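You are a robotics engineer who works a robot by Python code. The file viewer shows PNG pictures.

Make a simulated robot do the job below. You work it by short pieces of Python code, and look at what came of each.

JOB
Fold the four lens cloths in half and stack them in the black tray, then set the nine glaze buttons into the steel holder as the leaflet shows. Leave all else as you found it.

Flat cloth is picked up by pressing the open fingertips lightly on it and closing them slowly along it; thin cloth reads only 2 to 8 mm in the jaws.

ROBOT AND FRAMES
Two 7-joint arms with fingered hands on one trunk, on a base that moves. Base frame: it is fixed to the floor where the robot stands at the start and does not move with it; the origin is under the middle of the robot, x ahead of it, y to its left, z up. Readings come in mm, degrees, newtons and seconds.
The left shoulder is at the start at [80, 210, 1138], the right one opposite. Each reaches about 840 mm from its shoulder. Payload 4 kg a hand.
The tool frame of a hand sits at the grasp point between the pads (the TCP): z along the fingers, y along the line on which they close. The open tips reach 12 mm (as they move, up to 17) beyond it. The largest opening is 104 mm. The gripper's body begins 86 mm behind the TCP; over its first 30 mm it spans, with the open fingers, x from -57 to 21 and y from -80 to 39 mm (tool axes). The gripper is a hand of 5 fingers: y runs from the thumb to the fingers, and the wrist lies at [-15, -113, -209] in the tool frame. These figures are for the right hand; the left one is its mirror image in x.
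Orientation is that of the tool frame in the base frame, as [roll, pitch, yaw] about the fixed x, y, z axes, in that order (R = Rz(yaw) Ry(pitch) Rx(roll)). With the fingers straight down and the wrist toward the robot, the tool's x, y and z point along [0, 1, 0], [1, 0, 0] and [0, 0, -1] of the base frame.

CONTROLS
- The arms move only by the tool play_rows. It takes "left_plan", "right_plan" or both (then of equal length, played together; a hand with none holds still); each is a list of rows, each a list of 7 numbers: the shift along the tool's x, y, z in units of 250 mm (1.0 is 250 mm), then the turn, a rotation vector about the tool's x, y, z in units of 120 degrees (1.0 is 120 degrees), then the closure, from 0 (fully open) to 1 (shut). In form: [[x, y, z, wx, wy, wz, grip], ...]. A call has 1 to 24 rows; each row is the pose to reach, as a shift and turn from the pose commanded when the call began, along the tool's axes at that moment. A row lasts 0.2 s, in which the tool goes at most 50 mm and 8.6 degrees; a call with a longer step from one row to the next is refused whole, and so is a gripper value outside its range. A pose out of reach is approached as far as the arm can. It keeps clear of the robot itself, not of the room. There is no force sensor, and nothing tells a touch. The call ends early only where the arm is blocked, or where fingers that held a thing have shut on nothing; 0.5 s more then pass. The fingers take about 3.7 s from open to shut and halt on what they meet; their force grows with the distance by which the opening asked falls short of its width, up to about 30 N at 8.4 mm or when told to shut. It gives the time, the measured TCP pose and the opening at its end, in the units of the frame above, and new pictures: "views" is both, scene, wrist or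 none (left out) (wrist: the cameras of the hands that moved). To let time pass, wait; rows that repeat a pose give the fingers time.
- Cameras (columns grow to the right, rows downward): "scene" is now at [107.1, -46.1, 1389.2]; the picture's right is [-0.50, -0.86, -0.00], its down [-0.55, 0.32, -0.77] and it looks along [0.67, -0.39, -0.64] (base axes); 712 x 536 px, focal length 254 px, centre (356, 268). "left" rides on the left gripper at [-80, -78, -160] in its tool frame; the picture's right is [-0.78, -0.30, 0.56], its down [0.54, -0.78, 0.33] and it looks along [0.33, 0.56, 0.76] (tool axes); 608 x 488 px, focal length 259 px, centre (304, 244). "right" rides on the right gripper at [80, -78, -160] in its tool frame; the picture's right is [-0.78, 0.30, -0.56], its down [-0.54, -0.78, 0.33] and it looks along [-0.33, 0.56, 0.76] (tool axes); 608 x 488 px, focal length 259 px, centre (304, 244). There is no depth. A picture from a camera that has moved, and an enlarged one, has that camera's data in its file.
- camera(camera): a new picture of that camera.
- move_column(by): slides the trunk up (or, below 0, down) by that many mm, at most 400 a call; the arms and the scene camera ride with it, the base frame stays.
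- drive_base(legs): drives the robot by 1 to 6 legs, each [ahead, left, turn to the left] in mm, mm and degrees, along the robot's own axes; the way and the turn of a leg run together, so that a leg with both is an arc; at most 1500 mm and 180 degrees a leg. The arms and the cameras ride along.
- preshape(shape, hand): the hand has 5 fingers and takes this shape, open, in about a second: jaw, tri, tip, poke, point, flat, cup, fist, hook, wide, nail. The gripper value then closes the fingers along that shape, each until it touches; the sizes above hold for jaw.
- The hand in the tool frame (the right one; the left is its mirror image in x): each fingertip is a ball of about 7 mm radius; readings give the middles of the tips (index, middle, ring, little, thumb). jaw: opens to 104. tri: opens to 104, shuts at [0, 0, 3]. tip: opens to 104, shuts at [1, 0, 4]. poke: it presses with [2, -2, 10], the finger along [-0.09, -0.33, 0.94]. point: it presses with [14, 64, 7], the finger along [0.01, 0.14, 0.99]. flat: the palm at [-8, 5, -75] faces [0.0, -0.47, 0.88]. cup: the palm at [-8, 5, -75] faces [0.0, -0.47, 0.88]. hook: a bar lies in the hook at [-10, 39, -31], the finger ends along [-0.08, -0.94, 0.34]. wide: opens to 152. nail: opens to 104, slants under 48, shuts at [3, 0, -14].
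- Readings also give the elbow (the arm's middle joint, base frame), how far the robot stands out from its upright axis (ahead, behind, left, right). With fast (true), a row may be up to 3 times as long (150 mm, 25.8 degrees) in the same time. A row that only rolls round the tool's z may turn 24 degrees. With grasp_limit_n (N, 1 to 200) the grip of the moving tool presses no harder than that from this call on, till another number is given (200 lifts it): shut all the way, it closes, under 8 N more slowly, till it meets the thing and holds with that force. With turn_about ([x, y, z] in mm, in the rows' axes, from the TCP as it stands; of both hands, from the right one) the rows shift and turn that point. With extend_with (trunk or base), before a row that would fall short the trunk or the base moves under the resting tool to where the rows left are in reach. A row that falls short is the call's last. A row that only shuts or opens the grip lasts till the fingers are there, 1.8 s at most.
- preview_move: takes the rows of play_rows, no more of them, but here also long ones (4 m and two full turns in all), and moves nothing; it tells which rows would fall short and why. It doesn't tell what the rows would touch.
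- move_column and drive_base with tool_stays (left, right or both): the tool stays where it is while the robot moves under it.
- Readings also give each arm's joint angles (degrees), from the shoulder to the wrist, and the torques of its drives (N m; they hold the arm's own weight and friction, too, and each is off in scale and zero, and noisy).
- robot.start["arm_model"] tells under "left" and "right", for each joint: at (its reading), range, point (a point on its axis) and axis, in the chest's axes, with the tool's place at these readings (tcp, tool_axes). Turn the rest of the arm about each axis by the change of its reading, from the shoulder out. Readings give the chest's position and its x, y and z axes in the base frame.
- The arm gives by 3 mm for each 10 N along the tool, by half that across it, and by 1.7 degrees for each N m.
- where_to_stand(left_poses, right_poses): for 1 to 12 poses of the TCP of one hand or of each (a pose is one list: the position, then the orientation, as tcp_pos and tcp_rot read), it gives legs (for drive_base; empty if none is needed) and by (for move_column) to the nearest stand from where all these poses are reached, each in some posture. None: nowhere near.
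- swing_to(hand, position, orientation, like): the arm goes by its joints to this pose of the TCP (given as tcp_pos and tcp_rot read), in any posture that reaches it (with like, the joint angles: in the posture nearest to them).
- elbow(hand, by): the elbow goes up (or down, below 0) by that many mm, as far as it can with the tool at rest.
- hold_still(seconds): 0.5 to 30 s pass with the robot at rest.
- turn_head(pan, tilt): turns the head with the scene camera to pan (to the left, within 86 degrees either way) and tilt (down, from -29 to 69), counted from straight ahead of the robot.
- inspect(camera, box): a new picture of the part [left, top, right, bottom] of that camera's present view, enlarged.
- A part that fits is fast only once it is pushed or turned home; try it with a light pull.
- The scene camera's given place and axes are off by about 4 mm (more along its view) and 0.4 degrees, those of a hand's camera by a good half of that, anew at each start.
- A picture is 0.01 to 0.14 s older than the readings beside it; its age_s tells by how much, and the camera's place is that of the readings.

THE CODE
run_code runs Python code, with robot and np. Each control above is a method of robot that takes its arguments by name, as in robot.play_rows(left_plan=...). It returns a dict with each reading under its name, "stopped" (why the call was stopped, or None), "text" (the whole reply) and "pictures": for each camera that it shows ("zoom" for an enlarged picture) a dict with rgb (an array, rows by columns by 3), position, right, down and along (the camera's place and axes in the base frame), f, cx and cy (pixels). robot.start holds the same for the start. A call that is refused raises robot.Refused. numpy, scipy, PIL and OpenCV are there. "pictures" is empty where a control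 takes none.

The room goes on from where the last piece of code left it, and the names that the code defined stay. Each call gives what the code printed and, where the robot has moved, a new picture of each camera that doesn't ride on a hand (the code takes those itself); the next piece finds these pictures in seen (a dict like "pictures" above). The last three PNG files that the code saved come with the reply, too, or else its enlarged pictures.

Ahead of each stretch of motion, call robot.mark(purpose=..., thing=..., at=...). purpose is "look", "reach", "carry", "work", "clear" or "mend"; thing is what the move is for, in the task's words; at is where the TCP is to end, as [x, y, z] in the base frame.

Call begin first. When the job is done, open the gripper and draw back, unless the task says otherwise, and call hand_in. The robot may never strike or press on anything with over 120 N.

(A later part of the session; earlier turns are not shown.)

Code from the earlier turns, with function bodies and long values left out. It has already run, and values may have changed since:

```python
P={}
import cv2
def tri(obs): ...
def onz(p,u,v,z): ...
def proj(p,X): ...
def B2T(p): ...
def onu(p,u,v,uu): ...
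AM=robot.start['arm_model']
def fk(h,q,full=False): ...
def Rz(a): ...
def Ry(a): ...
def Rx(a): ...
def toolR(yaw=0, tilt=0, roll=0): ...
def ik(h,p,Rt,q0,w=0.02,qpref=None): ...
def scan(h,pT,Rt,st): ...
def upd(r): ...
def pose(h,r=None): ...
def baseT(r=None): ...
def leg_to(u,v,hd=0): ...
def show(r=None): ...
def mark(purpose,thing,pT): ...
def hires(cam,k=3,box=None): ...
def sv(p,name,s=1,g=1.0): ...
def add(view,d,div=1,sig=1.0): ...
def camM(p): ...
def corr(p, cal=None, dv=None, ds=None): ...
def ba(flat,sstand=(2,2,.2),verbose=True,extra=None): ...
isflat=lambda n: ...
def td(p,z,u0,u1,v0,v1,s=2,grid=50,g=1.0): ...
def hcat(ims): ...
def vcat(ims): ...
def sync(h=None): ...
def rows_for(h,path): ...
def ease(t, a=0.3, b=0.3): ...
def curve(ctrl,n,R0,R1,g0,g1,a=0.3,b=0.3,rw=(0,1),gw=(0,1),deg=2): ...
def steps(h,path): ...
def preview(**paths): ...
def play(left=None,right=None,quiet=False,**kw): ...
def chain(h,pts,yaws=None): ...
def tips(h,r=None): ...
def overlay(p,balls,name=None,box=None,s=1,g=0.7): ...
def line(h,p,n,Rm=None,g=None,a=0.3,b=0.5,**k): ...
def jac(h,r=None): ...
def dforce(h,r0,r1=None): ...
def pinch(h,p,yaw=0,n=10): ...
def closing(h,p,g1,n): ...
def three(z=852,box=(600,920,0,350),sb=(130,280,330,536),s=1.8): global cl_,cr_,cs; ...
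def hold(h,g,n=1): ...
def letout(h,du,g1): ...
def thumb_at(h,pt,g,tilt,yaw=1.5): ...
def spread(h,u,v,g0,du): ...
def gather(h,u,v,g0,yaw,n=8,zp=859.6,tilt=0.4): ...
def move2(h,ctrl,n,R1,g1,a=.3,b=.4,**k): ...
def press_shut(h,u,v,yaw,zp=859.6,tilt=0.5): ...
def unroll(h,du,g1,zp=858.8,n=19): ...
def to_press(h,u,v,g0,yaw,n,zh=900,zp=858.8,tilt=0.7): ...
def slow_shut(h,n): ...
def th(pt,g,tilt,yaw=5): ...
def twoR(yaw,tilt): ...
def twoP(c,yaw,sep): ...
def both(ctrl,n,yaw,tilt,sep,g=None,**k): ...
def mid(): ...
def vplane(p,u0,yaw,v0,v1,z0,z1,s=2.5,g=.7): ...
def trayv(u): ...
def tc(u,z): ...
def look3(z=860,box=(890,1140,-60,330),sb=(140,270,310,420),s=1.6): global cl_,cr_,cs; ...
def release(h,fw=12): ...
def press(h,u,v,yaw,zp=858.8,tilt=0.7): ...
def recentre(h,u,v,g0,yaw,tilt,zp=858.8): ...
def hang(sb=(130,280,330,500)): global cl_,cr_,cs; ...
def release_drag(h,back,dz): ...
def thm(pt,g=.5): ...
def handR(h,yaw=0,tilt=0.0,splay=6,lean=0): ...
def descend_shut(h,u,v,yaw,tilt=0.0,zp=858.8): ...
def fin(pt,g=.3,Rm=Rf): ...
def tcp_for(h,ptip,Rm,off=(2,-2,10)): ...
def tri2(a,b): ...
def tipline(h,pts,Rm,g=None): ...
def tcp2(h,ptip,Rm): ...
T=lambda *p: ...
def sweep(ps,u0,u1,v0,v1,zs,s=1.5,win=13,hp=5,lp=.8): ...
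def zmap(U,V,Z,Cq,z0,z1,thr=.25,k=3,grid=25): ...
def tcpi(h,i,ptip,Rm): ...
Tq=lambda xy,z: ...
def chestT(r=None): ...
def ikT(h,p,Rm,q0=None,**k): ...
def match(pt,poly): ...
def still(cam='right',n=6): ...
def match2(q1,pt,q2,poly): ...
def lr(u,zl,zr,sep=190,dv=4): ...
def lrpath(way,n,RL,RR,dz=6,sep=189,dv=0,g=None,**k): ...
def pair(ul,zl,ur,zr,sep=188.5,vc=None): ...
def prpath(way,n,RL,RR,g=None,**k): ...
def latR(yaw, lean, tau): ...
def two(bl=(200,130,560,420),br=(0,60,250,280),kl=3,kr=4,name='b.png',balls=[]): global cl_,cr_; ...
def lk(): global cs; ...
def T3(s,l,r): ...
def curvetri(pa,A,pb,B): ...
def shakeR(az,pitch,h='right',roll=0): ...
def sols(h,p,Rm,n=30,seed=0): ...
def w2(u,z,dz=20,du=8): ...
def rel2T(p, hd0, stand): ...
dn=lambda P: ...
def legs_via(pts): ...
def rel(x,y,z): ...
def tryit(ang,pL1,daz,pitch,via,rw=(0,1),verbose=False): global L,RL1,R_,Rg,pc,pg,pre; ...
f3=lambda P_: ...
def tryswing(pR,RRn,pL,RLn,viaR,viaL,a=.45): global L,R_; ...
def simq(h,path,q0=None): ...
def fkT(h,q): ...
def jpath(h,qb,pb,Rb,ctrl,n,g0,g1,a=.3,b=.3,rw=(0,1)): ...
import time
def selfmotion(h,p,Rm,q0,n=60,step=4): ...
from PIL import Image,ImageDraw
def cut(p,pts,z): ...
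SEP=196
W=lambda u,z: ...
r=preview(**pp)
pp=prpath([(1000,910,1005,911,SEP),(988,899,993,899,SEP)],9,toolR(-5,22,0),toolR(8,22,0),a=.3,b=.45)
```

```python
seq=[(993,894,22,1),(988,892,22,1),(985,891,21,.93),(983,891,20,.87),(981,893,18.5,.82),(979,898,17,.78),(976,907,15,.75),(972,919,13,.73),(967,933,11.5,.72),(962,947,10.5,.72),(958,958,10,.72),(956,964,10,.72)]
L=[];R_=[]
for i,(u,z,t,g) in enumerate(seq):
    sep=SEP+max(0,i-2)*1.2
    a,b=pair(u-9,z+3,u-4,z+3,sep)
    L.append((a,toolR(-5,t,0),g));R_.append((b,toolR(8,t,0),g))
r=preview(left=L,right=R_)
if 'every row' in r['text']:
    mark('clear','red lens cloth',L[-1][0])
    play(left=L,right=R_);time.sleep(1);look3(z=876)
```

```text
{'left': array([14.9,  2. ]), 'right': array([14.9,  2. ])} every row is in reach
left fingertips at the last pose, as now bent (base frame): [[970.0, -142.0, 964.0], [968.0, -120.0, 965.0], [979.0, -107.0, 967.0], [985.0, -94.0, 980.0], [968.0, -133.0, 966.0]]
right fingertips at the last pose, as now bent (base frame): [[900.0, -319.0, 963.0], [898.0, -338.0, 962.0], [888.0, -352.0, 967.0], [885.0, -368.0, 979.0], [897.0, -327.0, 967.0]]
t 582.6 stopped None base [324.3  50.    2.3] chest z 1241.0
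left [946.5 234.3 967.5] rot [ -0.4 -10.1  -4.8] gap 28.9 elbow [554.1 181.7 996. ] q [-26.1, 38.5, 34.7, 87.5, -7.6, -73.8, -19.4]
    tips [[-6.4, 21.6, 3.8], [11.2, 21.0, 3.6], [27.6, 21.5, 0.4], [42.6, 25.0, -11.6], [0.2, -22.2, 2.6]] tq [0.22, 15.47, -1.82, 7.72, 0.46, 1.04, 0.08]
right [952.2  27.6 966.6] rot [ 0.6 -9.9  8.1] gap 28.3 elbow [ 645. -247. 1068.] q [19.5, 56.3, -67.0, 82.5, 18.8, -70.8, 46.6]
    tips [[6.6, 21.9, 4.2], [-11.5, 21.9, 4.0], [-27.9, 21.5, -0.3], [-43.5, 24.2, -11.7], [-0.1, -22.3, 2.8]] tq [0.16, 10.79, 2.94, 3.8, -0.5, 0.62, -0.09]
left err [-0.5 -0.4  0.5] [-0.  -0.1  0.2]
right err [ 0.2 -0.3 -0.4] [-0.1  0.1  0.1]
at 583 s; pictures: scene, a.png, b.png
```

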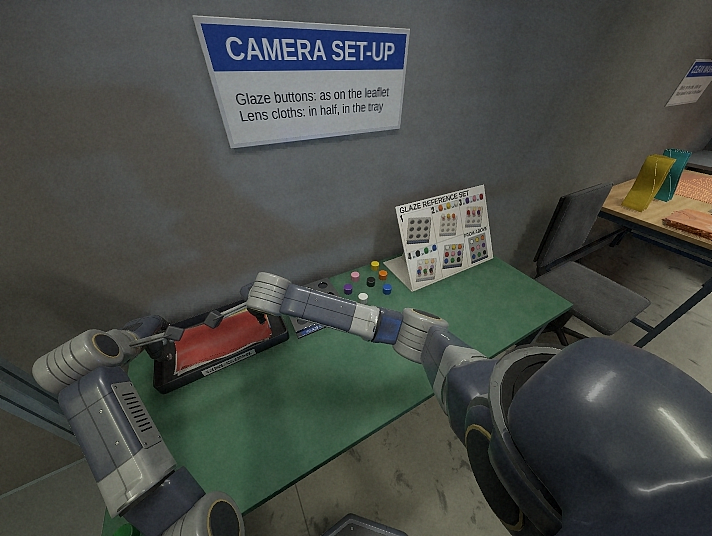

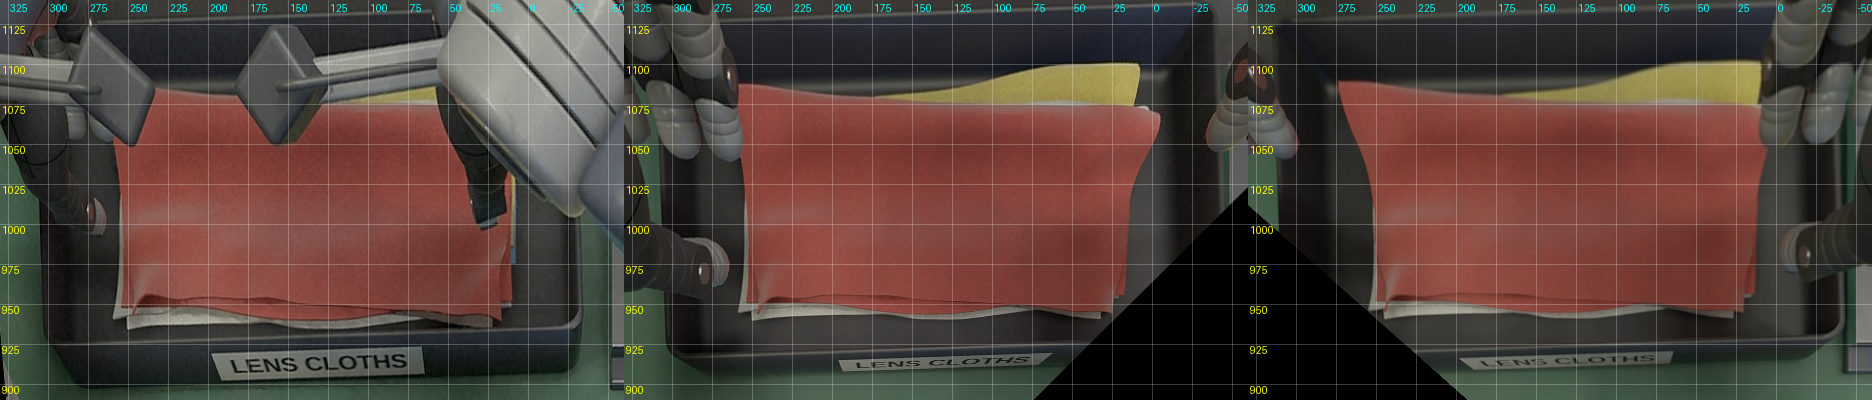

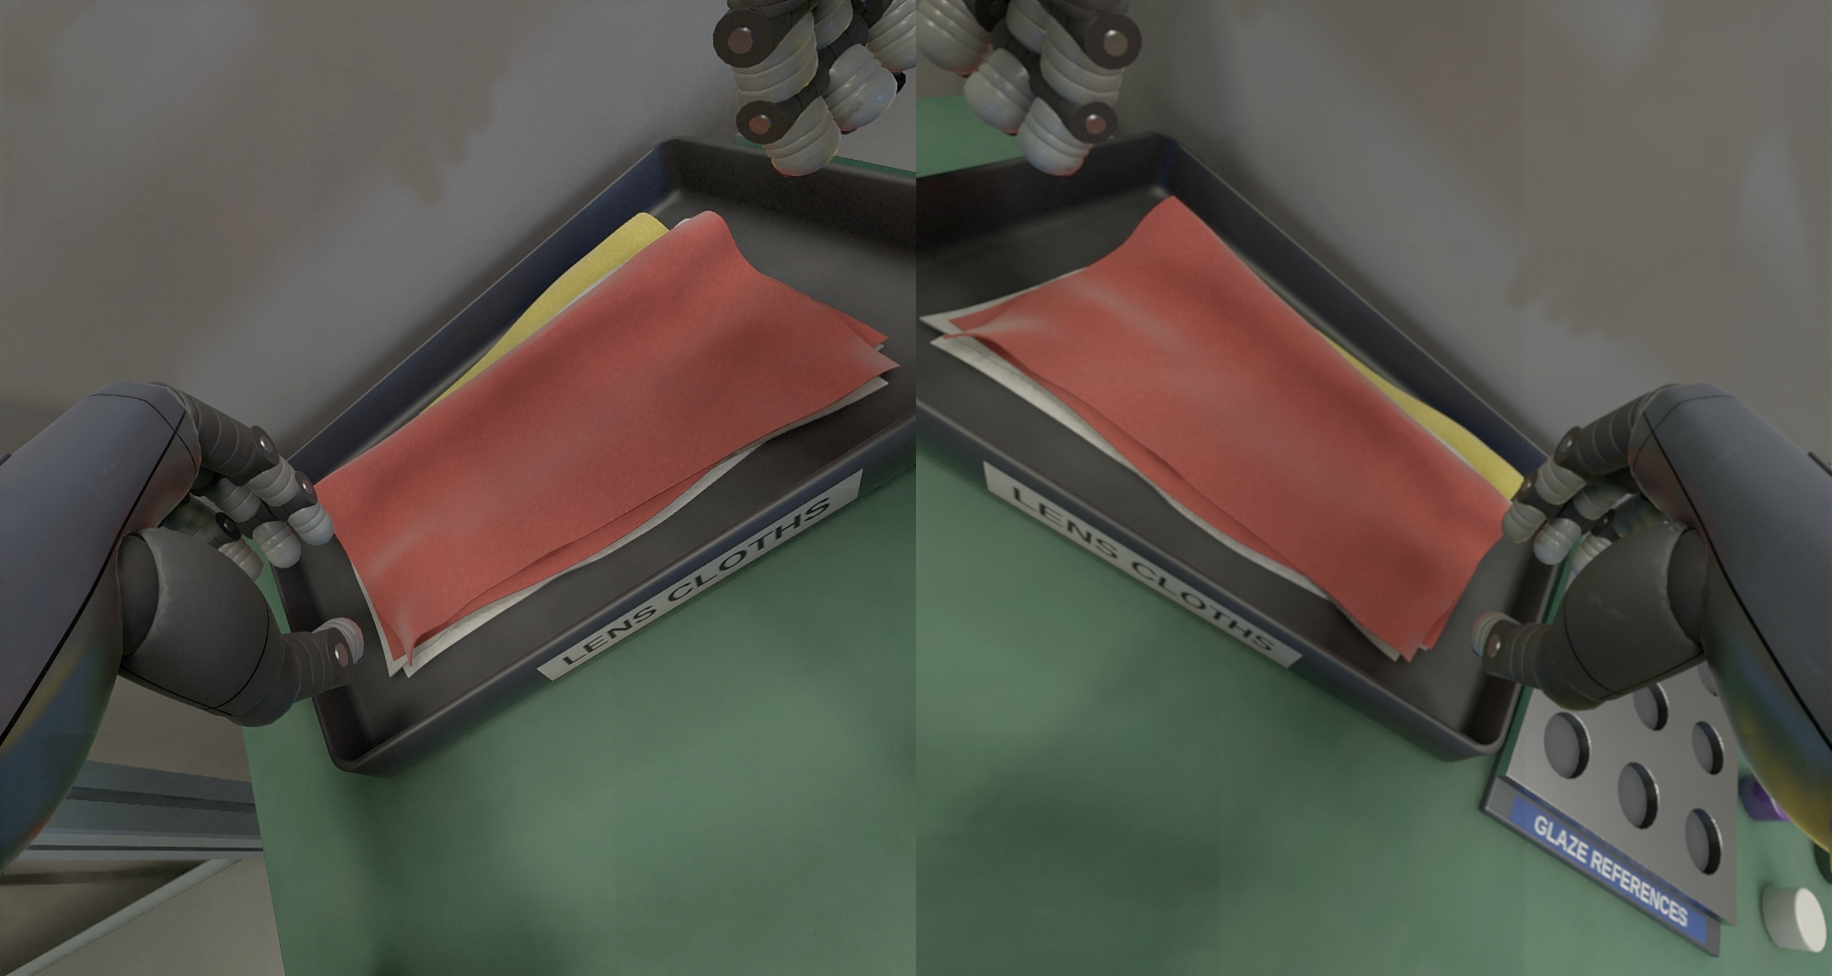

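```python
P['leaf2']=hires('scene',6,(390,175,500,295));P['s8']=hires('scene',6,(275,245,420,345));P['r8']=hires('right',4,(270,320,480,488))
overlay(P['leaf2'],[],s=2).save('a.png');overlay(P['s8'],[],s=2).save('b.png');sv(P['leaf'],'c.png')
print({k:(v['rgb'].shape,np.round(corr(v)['position']).tolist()) for k,v in P.items()})
for h in AM: print(h,[round(np.linalg.norm(np.array(AM[h]['point'][i+1])-np.array(AM[h]['point'][i]))) for i in range(6)])
```

```text
{'s0': ((536, 712, 3), [118.0, -2.0, 1389.0]), 'left0': ((488, 608, 3), [394.0, 68.0, 1201.0]), 'right0': ((488, 608, 3), [360.0, -278.0, 1218.0]), 's1': ((1098, 1530, 3), [453.0, 11.0, 1488.0]), 'l1': ((1220, 1520, 3), [737.0, -15.0, 1301.0]), 'r1': ((1220, 1520, 3), [590.0, -330.0, 1318.0]), 'l2': ((1220, 1520, 3), [672.0, 203.0, 1068.0]), 'r2': ((1220, 1520, 3), [671.0, 116.0, 1071.0]), 'lastleft': ((608, 608, 3), [664.0, 197.0, 1018.0]), 'lastright': ((608, 608, 3), [668.0, 119.0, 1022.0]), 'l3': ((775, 875, 3), [653.0, -388.0, 1104.0]), 'r3': ((700, 875, 3), [650.0, -449.0, 1107.0]), 's3': ((750, 960, 3), [431.0, -341.0, 1489.0]), 'leaf': ((840, 930, 3), [431.0, -341.0, 1489.0]), 'l4': ((1350, 1450, 3), [728.0, -198.0, 1160.0]), 'r4': ((1025, 1325, 3), [727.0, -253.0, 1163.0]), 'post': ((536, 712, 3), [444.0, 7.0, 1490.0]), 'r5': ((1464, 1824, 3), [742.0, -20.0, 1123.0]), 'l5': ((1464, 1824, 3), [736.0, 39.0, 1119.0]), 'r6': ((432, 1072, 3), [710.0, 150.0, 1288.0]), 'r7': ((672, 1120, 3), [708.0, 87.0, 1214.0]), 'leaf2': ((720, 660, 3), [441.0, 11.0, 1492.0]), 's8': ((600, 870, 3), [441.0, 11.0, 1492.0]), 'r8': ((672, 840, 3), [835.0, 92.0, 1111.0])}
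left [70, 90, 211, 98, 204, 70]
right [70, 90, 211, 98, 204, 70]
at 583 s; pictures: a.png, b.png, c.png
```

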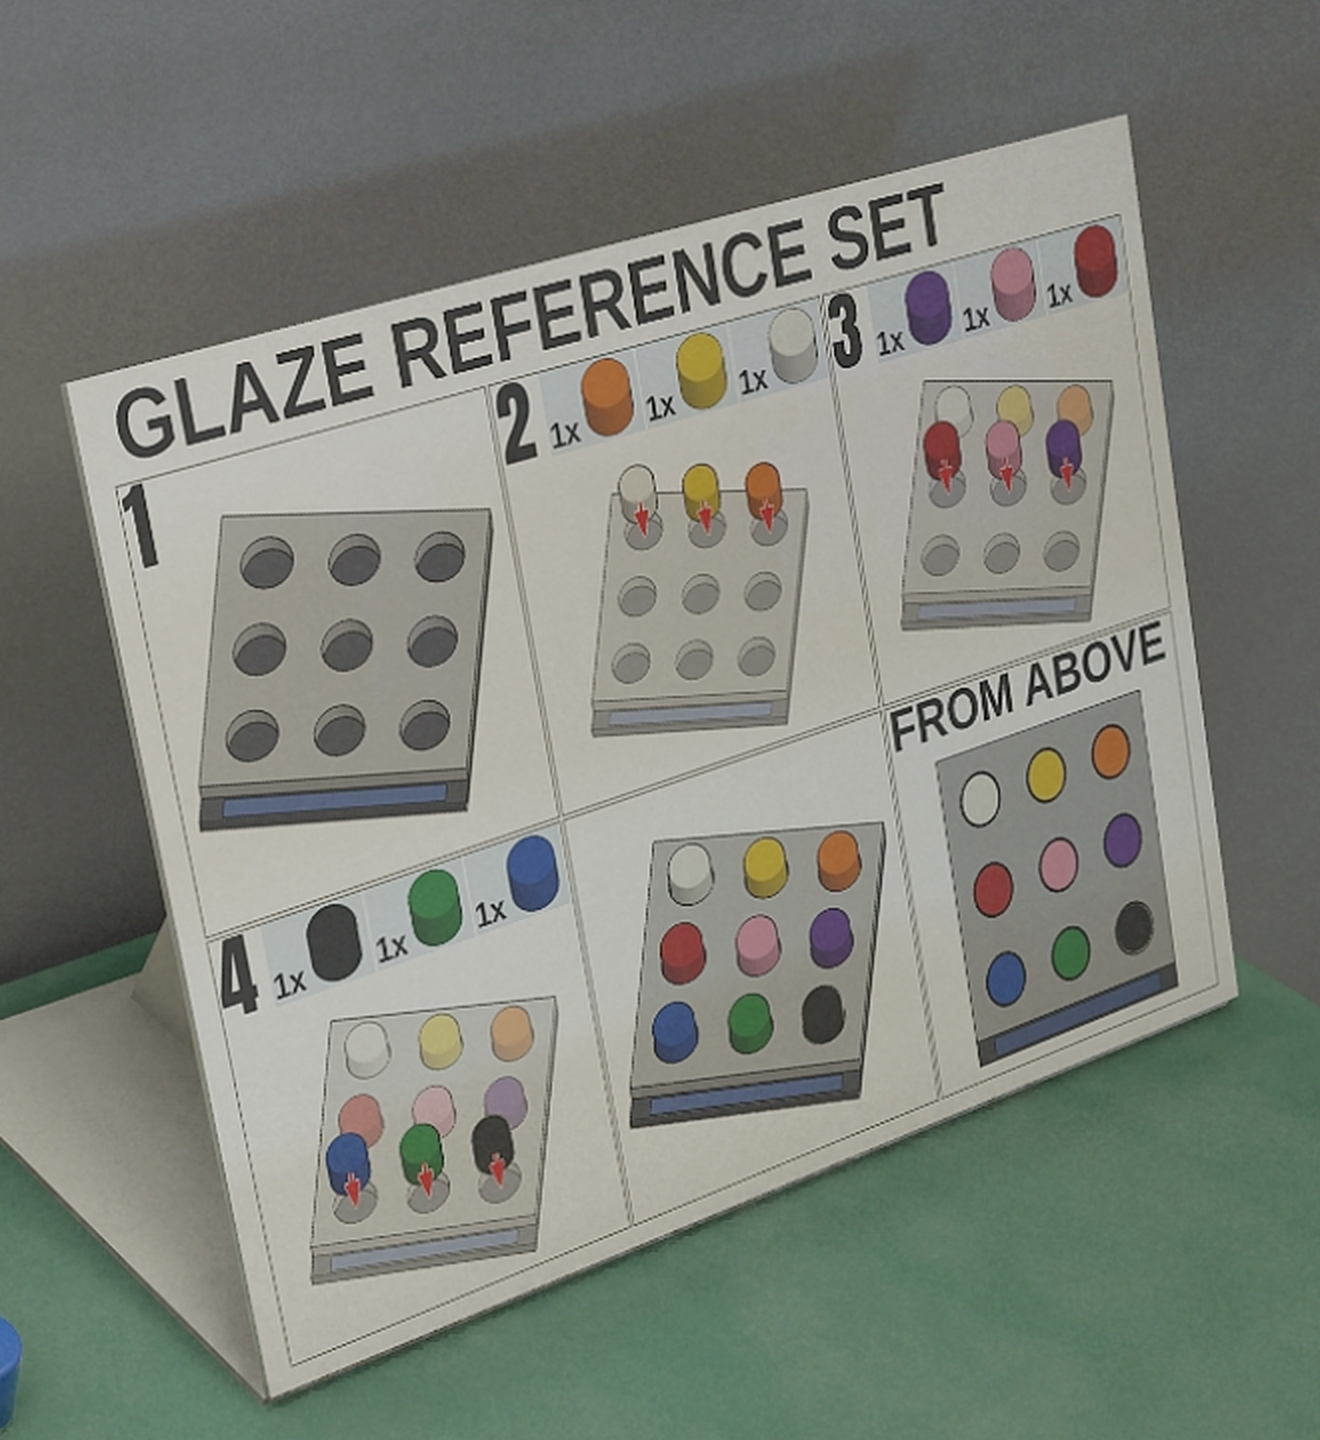

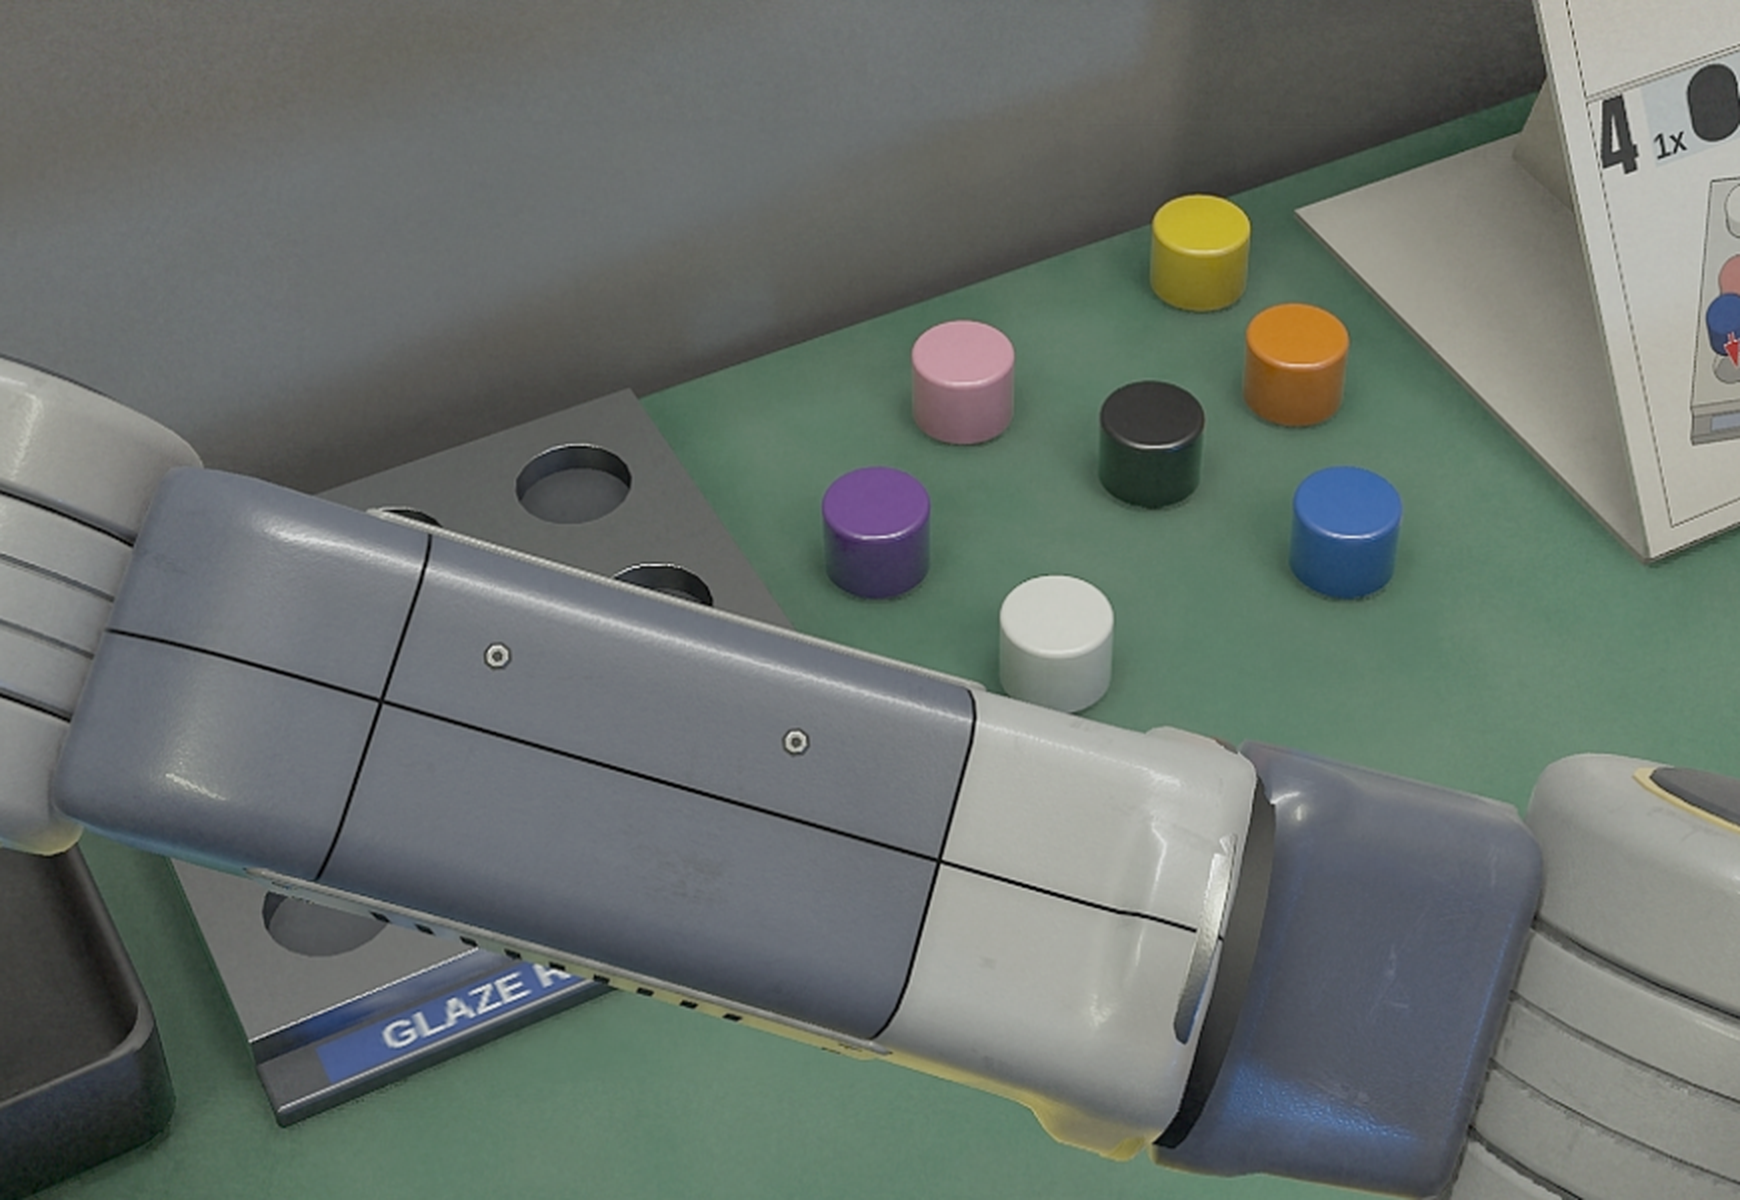

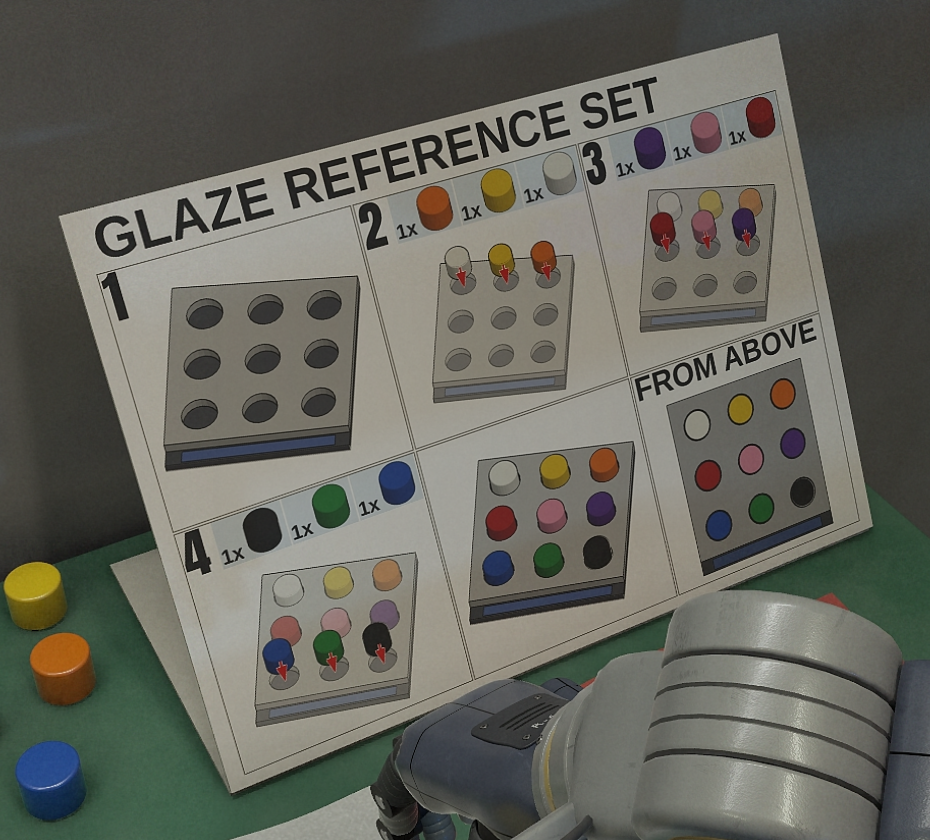

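```python
s8,r7=corr(P['s8']),corr(P['r7'])
ps={'yellow':(1201,224),'orange':(1297,335),'pink':(963,352),'black':(1152,413),'blue':(1347,501),'purple':(876,502),'white':(1056,613)}
pr={'purple':(613,476),'pink':(687,427),'yellow':(816,478),'black':(763,582),'orange':(847,613)}
for n in pr: print(n,tri([(s8,ps[n][0]/2,ps[n][1]/2),(r7,*pr[n])]))
BT={n:onz(s8,ps[n][0]/2,ps[n][1]/2,877)[:2] for n in ps};print(BT)
def circ(c,r,z,n=48):
    t=np.linspace(0,2*np.pi,n,endpoint=False);return np.c_[c[0]+r*np.cos(t),c[1]+r*np.sin(t),np.full(n,z)]
HO={(i,j):np.array([1077.8-58*i,-84.4-58.2*j]) for i in range(3) for j in range(3)}
def draw(p,s=1,box=None,g=.75,rb=15,zb=(851,877),rh=16,zh=870.6,q=None,extra=[]):
    q=q or corr(p);I=overlay(p,[],box=box,s=s,g=g);d=ImageDraw.Draw(I);o=np.array((box or (0,0))[:2])
    def pl(X,c):
        if np.min((X-q['position'])@q['along'])<20: return
        uv=(proj(q,X)-o)*s;d.line([tuple(x) for x in uv]+[tuple(uv[0])],fill=c)
    for n,c in BT.items():
        for z in zb: pl(circ(c,rb,z),(0,255,255))
    for c in HO.values(): pl(circ(c,rh,zh),(255,255,0))
    for X,c in extra: pl(X,c)
    return I
def fitw(I,w=1900): return I if I.width<=w else I.resize((w,I.height*w//I.width),Image.LANCZOS)
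fitw(hcat([draw(P[k]) for k in ('l3','r3')])).save('a.png');fitw(hcat([draw(P[k],s=.65) for k in ('l4','r4')])).save('b.png');fitw(hcat([draw(P[k]) for k in ('s3','r8')])).save('c.png')
```

```text
purple (array([1018.1, -271.7,  879. ]), [1.1, 1.1])
pink (array([1062.8, -324.2,  881.9]), [0.7, 0.7])
yellow (array([1082.8, -422. ,  882. ]), [0.4, 0.4])
black (array([1013. , -362.1,  879.8]), [1.0, 1.0])
orange (array([1022.9, -420.2,  880.4]), [0.6, 0.6])
{'yellow': array([1088.6, -425.7]), 'orange': array([1027. , -422.9]), 'pink': array([1068.7, -327.1]), 'black': array([1017. , -364.2]), 'blue': array([ 957.1, -394.8]), 'purple': array([1021.4, -273. ]), 'white': array([ 957.4, -297.2])}
at 583 s; pictures: a.png, b.png, c.png
```

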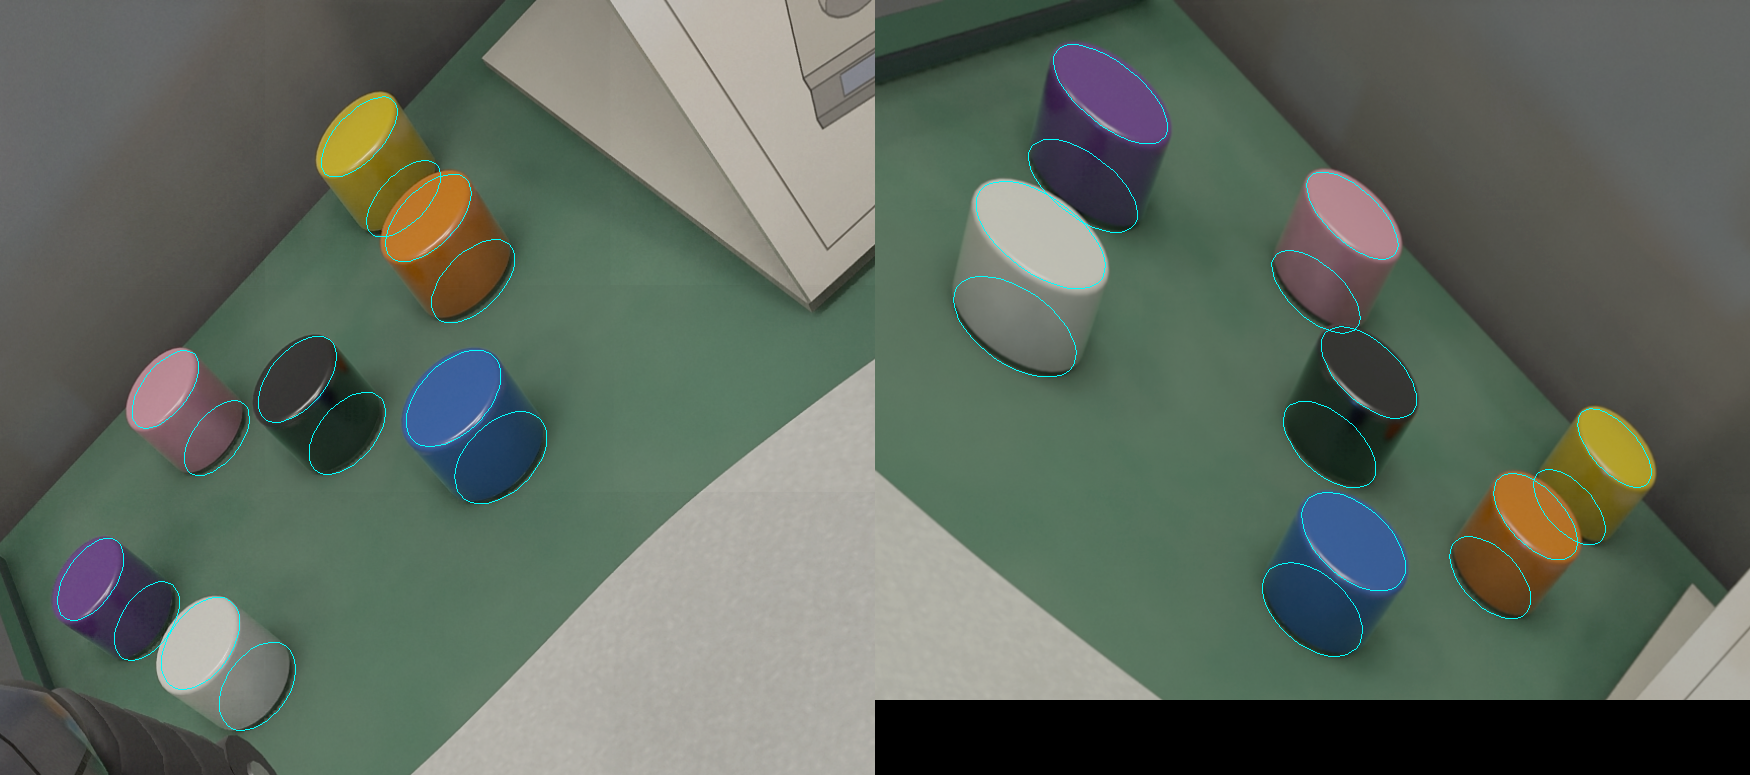

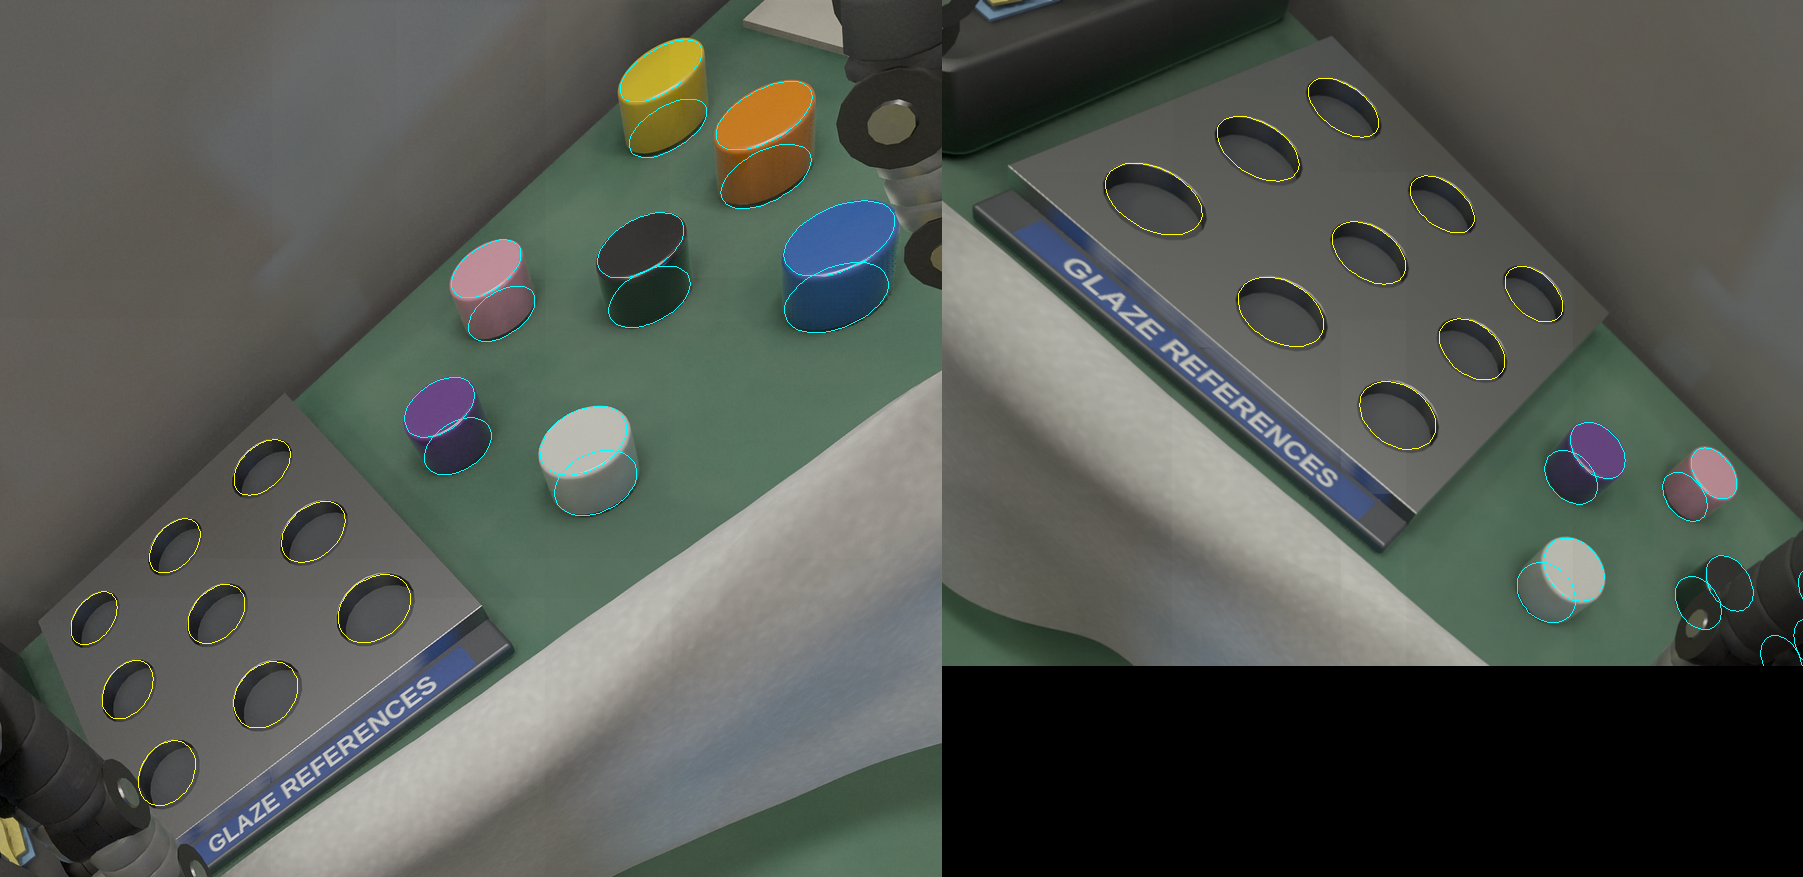

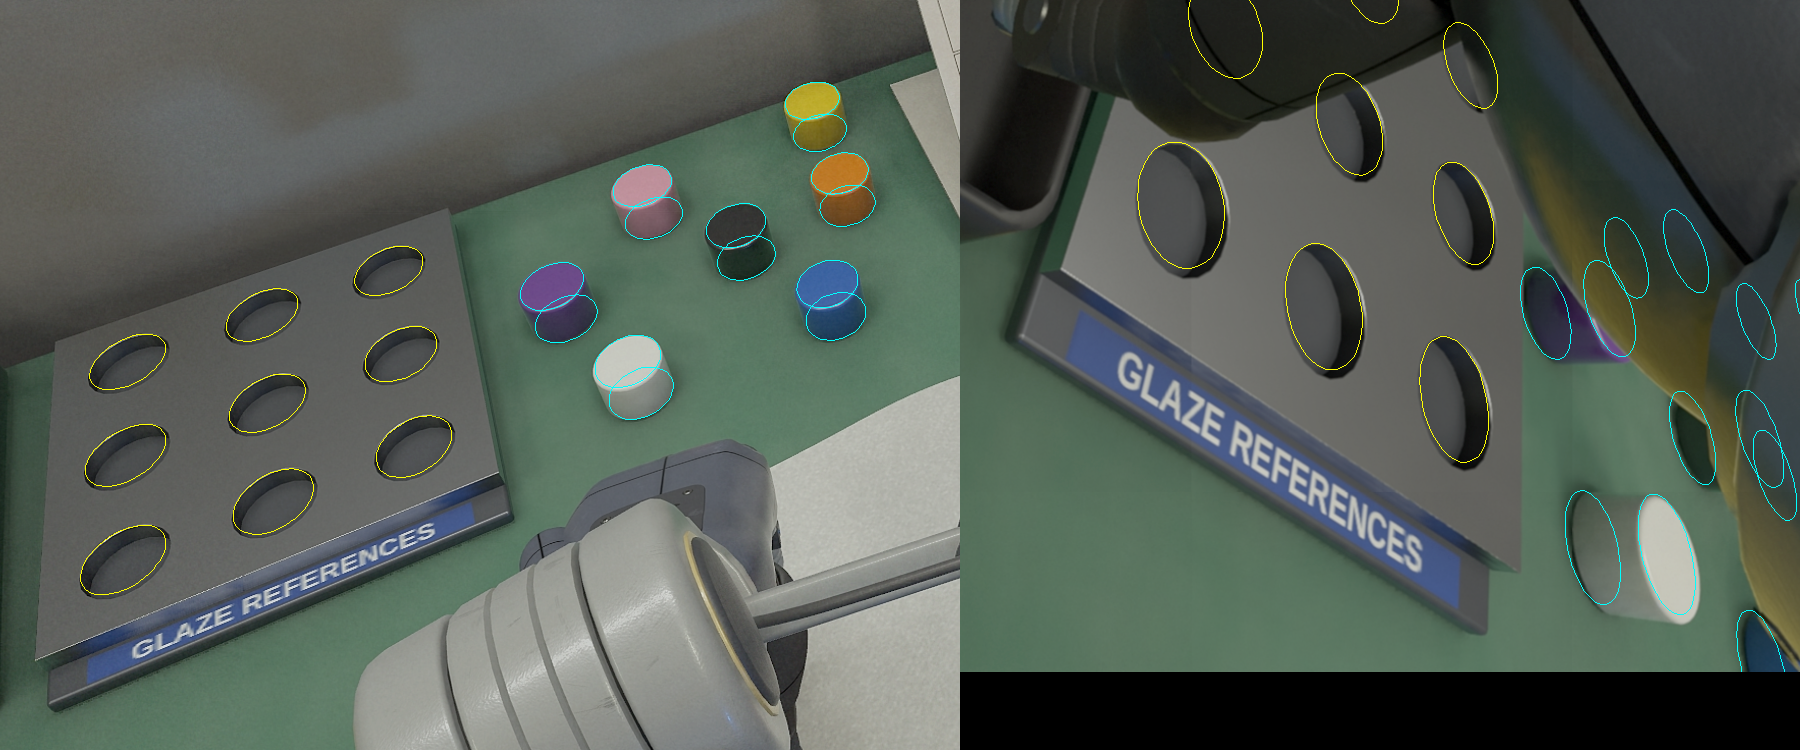

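```python
from scipy.ndimage import map_coordinates,gaussian_filter
from scipy.optimize import least_squares
def lab(p,sig=1.2):
    key=('_lab',sig)
    if key not in p: p[key]=np.stack([gaussian_filter(c,sig) for c in np.moveaxis(cv2.cvtColor(p['rgb'],cv2.COLOR_RGB2LAB).astype(np.float32),2,0)])
    return p[key]
def edges(p,uv,nrm,w,wt=(1,1,1),sig=1.2):
    A=lab(p,sig);t=np.arange(-w,w+.01,.5);H,W_=A.shape[1:]
    X=uv[:,None,:]+t[None,:,None]*nrm[:,None,:]
    V=np.stack([map_coordinates(A[c],[X[...,1]-.5,X[...,0]-.5],order=1,mode='nearest')*wt[c] for c in range(3)])
    G=np.linalg.norm(np.gradient(V,axis=2),axis=0)*2;i=G.argmax(1);ok=(i>0)&(i<len(t)-1)&(X[...,0].min(1)>2)&(X[...,0].max(1)<W_-2)&(X[...,1].min(1)>2)&(X[...,1].max(1)<H-2)
    i=np.clip(i,1,len(t)-2);r=np.arange(len(uv));a,b,c=G[r,i-1],G[r,i],G[r,i+1];d=t[i]+.5*np.clip((a-c)/(2*(a-2*b+c)-1e-9),-.5,.5)
    return uv+d[:,None]*nrm,b*ok
def holepos(x,i,j): return np.array(x[:2])+(Rz(x[2])[:2,:2]@np.array([(1-i)*x[3],(1-j)*x[3]]))
def ringobs(p,c,r,z,wmm=2.5,n=48,thr=1.0,q=None):
    q=q or corr(p);X=circ(c,r,z,n);uv=proj(q,X);tn=np.roll(uv,-1,0)-np.roll(uv,1,0);nr=np.c_[tn[:,1],-tn[:,0]];nr/=np.linalg.norm(nr,axis=1)[:,None]
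    sc=q['f']/((X[0]-q['position'])@q['along']);e,g=edges(p,uv,nr,max(3,wmm*sc*.7))
    return e[g>thr]
def rays(q,E):
    d=np.array(q['along'])+np.outer((E[:,0]-q['cx'])/q['f'],q['right'])+np.outer((E[:,1]-q['cy'])/q['f'],q['down']);return np.array(q['position'],float),d/np.linalg.norm(d,axis=1)[:,None]
def atz(o,d,z): return (o+d*((z-o[2])/d[:,2])[:,None])[:,:2]
HX=np.array([1019.8,-142.6,0,58.,870.6,16.8])
def fitholder(pics,x0,free=(0,1,2,3,4,5),holes=None,iters=3,verbose=True):
    x=np.array(x0,float);free=list(free)
    for it in range(iters):
        obs=[]
        for k,p in enumerate(pics):
            q=corr(p)
            for ij in (holes[k] if holes else HO):
                E=ringobs(p,holepos(x,*ij),x[5],x[4],wmm=(3,1.8,1.2)[min(it,2)])
                if len(E)>12: obs.append((k,ij,*rays(q,E)))
        def res(y):
            xx=x.copy();xx[free]=y
            return np.concatenate([np.linalg.norm(atz(o,d,xx[4])-holepos(xx,*ij),axis=1)-xx[5] for k,ij,o,d in obs])
        s=least_squares(res,x[free],loss='soft_l1',f_scale=.3);x[free]=s.x
    if verbose: print(np.round(x,2).tolist(),'n',len(s.fun),'med',round(np.median(abs(s.fun)),2))
    return x
np.set_printoptions(precision=2,suppress=True)
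for k in ('l4','r4','s3','r5','r7'):
    print(k,end=' ');fitholder([P[k]],HX)
HX=fitholder([P[k] for k in ('l4','r4','s3','r5','r7')],HX)
```

```text
l4 [728.23, -197.75, 0.24, -0.0, 1160.01, 0.0] n 427 med 0.0
r4 [726.52, -252.79, 0.17, -0.0, 1162.62, 0.0] n 432 med 0.0
s3 Traceback (most recent call last):
  File "code236", line 40, in <module>
    print(k,end=' ');fitholder([P[k]],HX)
                     ~~~~~~~~~^^^^^^^^^^^
  File "code236", line 35, in fitholder
    s=least_squares(res,x[free],loss='soft_l1',f_scale=.3);x[free]=s.x
  File "code236", line 34, in res
    return np.concatenate([np.linalg.norm(atz(o,d,xx[4])-holepos(xx,*ij),axis=1)-xx[5] for k,ij,o,d in obs])
           ~~~~~~~~~~~~~~^^^^^^^^^^^^^^^^^^^^^^^^^^^^^^^^^^^^^^^^^^^^^^^^^^^^^^^^^^^^^^^^^^^^^^^^^^^^^^^^^^^
ValueError: need at least one array to concatenate
at 583 s; pictures: none, as the robot has not moved
```

```python
HX=np.array([1019.8,-142.6,0,58.,870.6,16.8])
for k in ('l4','r4','s3','r5','r7'):
    print(k,end=' ');fitholder([P[k]],HX,free=(0,1,2,4,5))
HX=fitholder([P[k] for k in ('l4','r4','s3','r5','r7')],HX)
for k in ('l4','r4','s3','r5','r7'):
    print(k,end=' ');fitholder([P[k]],HX,free=(0,1,2))
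HO={ij:holepos(HX,*ij) for ij in HO}
c=proj(corr(P['l4']),[*HO[2,2],870]);b=[int(c[0]-130),int(c[1]-110),int(c[0]+130),int(c[1]+110)]
ex=[(circ(HO[2,2],HX[5],z),(255,0,0)) for z in (HX[4]-10,HX[4]-13)]
I1=draw(P['l4'],s=3,box=b,rh=HX[5],zh=HX[4],extra=ex);I2=overlay(P['l4'],[],box=b,s=3,g=.6)
hcat([I1,I2]).save('a.png')
```

```text
l4 [1018.67, -142.67, 0.24, 58.0, 870.32, 17.03] n 427 med 0.09
r4 [1019.46, -143.19, 0.17, 58.0, 870.18, 16.96] n 432 med 0.1
s3 [1019.59, -142.54, 0.17, 58.0, 869.14, 17.0] n 432 med 0.12
r5 [1019.49, -142.98, 0.1, 58.0, 869.8, 16.86] n 197 med 0.21
r7 [1018.09, -143.66, 0.1, 58.0, 870.43, 16.87] n 432 med 0.13
[1017.71, -143.09, 0.16, 57.86, 871.22, 16.92] n 1840 med 0.22
l4 [1017.76, -142.84, 0.24, 57.86, 871.22, 16.92] n 427 med 0.1
r4 [1018.42, -143.58, 0.17, 57.86, 871.22, 16.92] n 432 med 0.1
s3 [1017.61, -143.21, 0.17, 57.86, 871.22, 16.92] n 432 med 0.12
r5 [1017.98, -142.58, 0.01, 57.86, 871.22, 16.92] n 198 med 0.28
r7 [1017.39, -143.14, 0.1, 57.86, 871.22, 16.92] n 432 med 0.12
at 583 s; pictures: a.png
```

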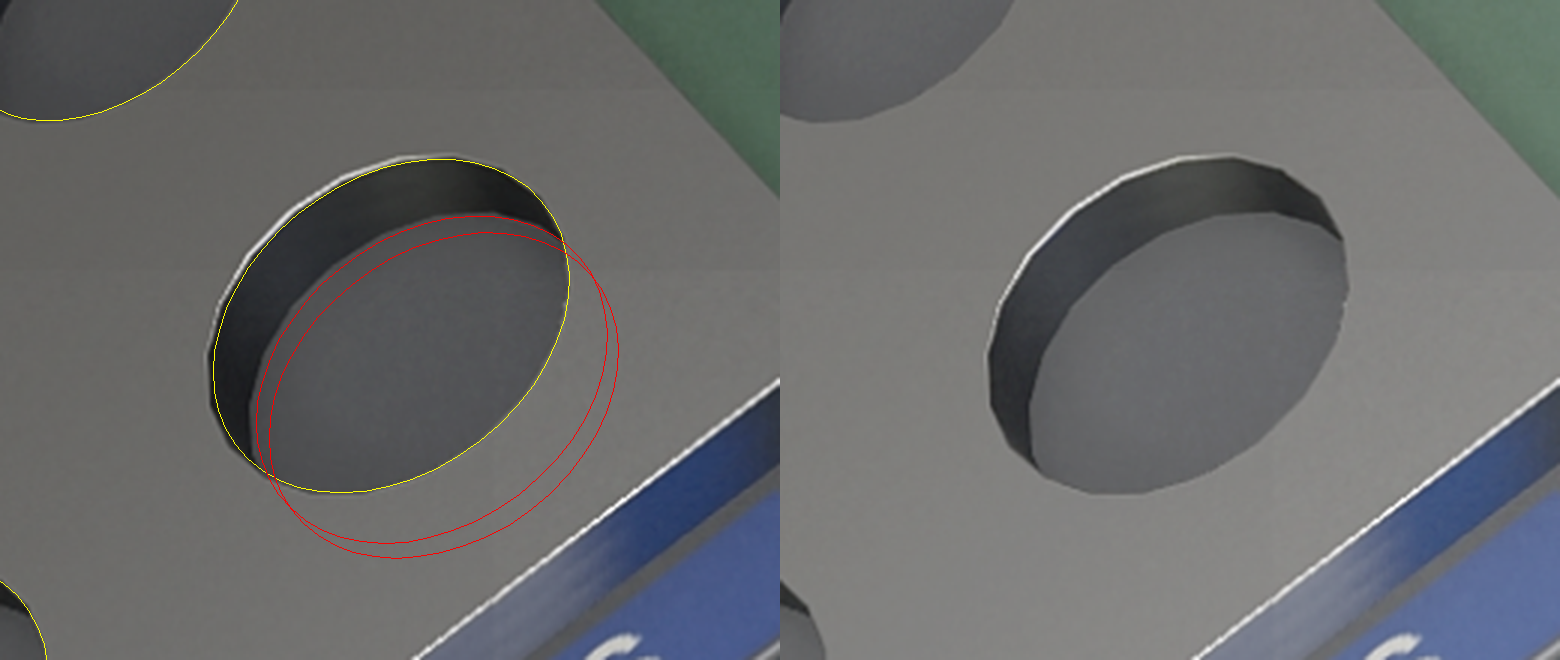

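```python
from scipy.spatial import ConvexHull
HX=np.array([1019.1,-143.1,.16,58.,870.3,16.95]);HO={ij:holepos(HX,*ij) for ij in HO}
def cylpts(c,r,z0,z1,fil=1.8,n=72):
    out=[]
    for a in np.radians([0,30,60,90]):
        rr=r-fil+fil*np.cos(a);out+= [circ(c,rr,z1-fil+fil*np.sin(a),n),circ(c,rr,z0+fil-fil*np.sin(a),n)]
    return np.vstack(out)
def silh(q,X,n=70):
    uv=proj(q,X);h=uv[ConvexHull(uv).vertices];h=np.vstack([h,h[:1]]);Ls=np.r_[0,np.cumsum(np.linalg.norm(np.diff(h,axis=0),axis=1))]
    s=np.linspace(0,Ls[-1],n,endpoint=False);f=lambda s:np.c_[np.interp(s%Ls[-1],Ls,h[:,0]),np.interp(s%Ls[-1],Ls,h[:,1])]
    tn=f(s+2)-f(s-2);nr=np.c_[tn[:,1],-tn[:,0]];nr/=np.linalg.norm(nr,axis=1)[:,None];return f(s),nr
def fitbtn(items,x0,free,iters=3,thr=1.2,z0=851.):
    # items: list of (picture, name); x0: dict name->(u,v), plus 'r','z1','z0'
    x={k:np.array(v,float).ravel().copy() for k,v in x0.items()}
    for it in range(iters):
        obs=[]
        for p,n in items:
            q=corr(p);X=cylpts(x[n],x['r'][0],x['z0'][0],x['z1'][0]);uv,nr=silh(q,X);sc=q['f']/((X[0]-q['position'])@q['along'])
            e,g=edges(p,uv,nr,max(3,(3,1.6,1.1)[min(it,2)]*sc),wt=(.6,1,1));m=g>thr
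            obs.append((q,n,e[m],nr[m],sc))
        def unpack(y):
            xx=dict(x);i=0
            for k in free: xx[k]=y[i:i+len(x[k])];i+=len(x[k])
            return xx
        def res(y):
            xx=unpack(y);out=[]
            for q,n,e,nr,sc in obs:
                uv=proj(q,cylpts(xx[n],xx['r'][0],xx['z0'][0],xx['z1'][0]));out.append(((uv@nr.T).max(0)-np.sum(e*nr,1))/sc)
            return np.concatenate(out)
        s=least_squares(res,np.concatenate([x[k] for k in free]),loss='cauchy',f_scale=.25);x=unpack(s.x)
    return x,round(float(np.median(abs(s.fun))),2),len(s.fun)
items=[(P[k],n) for k in ('l3','r3','l4','s3','s8') for n in BT]+[(P['r4'],n) for n in ('white','purple','pink')]+[(P['r7'],n) for n in ('purple','pink','yellow','black','orange')]
x0=dict(BT);x0.update(r=15.3,z0=851,z1=877)
XB,m,n=fitbtn(items,x0,list(x0));print(XB,m,n)
for k in ('l3','r3','l4','s3','s8'):
    x,m,n=fitbtn([(P[k],n) for n in BT],XB,list(BT));print(k,{n:np.round(x[n]-XB[n],1).tolist() for n in BT},m)
```

```text
{'yellow': array([1087.98, -425.57]), 'orange': array([1026.16, -422.52]), 'pink': array([1067.75, -326.65]), 'black': array([1015.48, -363.58]), 'blue': array([ 955.71, -394.4 ]), 'purple': array([1020.31, -272.65]), 'white': array([ 956.39, -296.91]), 'r': array([15.6]), 'z0': array([852.43]), 'z1': array([878.77])} 0.22 2508
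l3 {'yellow': [2.3, -0.0], 'orange': [2.0, -0.1], 'pink': [2.5, 0.6], 'black': [0.4, 0.0], 'blue': [1.3, -0.0], 'purple': [0.1, 0.1], 'white': [1.3, 0.6]} 0.16
r3 {'yellow': [0.9, -0.6], 'orange': [0.8, -0.8], 'pink': [0.9, -0.8], 'black': [0.1, -1.1], 'blue': [0.5, -0.8], 'purple': [0.7, -0.9], 'white': [0.6, -0.7]} 0.15
l4 {'yellow': [0.1, 0.2], 'orange': [0.0, 0.1], 'pink': [0.1, 0.1], 'black': [0.1, 0.0], 'blue': [0.1, 0.0], 'purple': [0.2, 0.0], 'white': [-0.1, -0.0]} 0.15
s3 {'yellow': [-0.3, 0.1], 'orange': [-0.2, 0.0], 'pink': [-0.3, -0.0], 'black': [-0.1, -0.1], 'blue': [-0.1, -0.0], 'purple': [-0.1, -0.0], 'white': [-0.2, 0.1]} 0.14
s8 {'yellow': [-0.1, 0.0], 'orange': [-0.1, 0.0], 'pink': [-0.1, 0.1], 'black': [-0.1, 0.1], 'blue': [-0.1, 0.1], 'purple': [-0.1, 0.2], 'white': [-0.3, 0.2]} 0.16
at 583 s; pictures: none, as the robot has not moved
```

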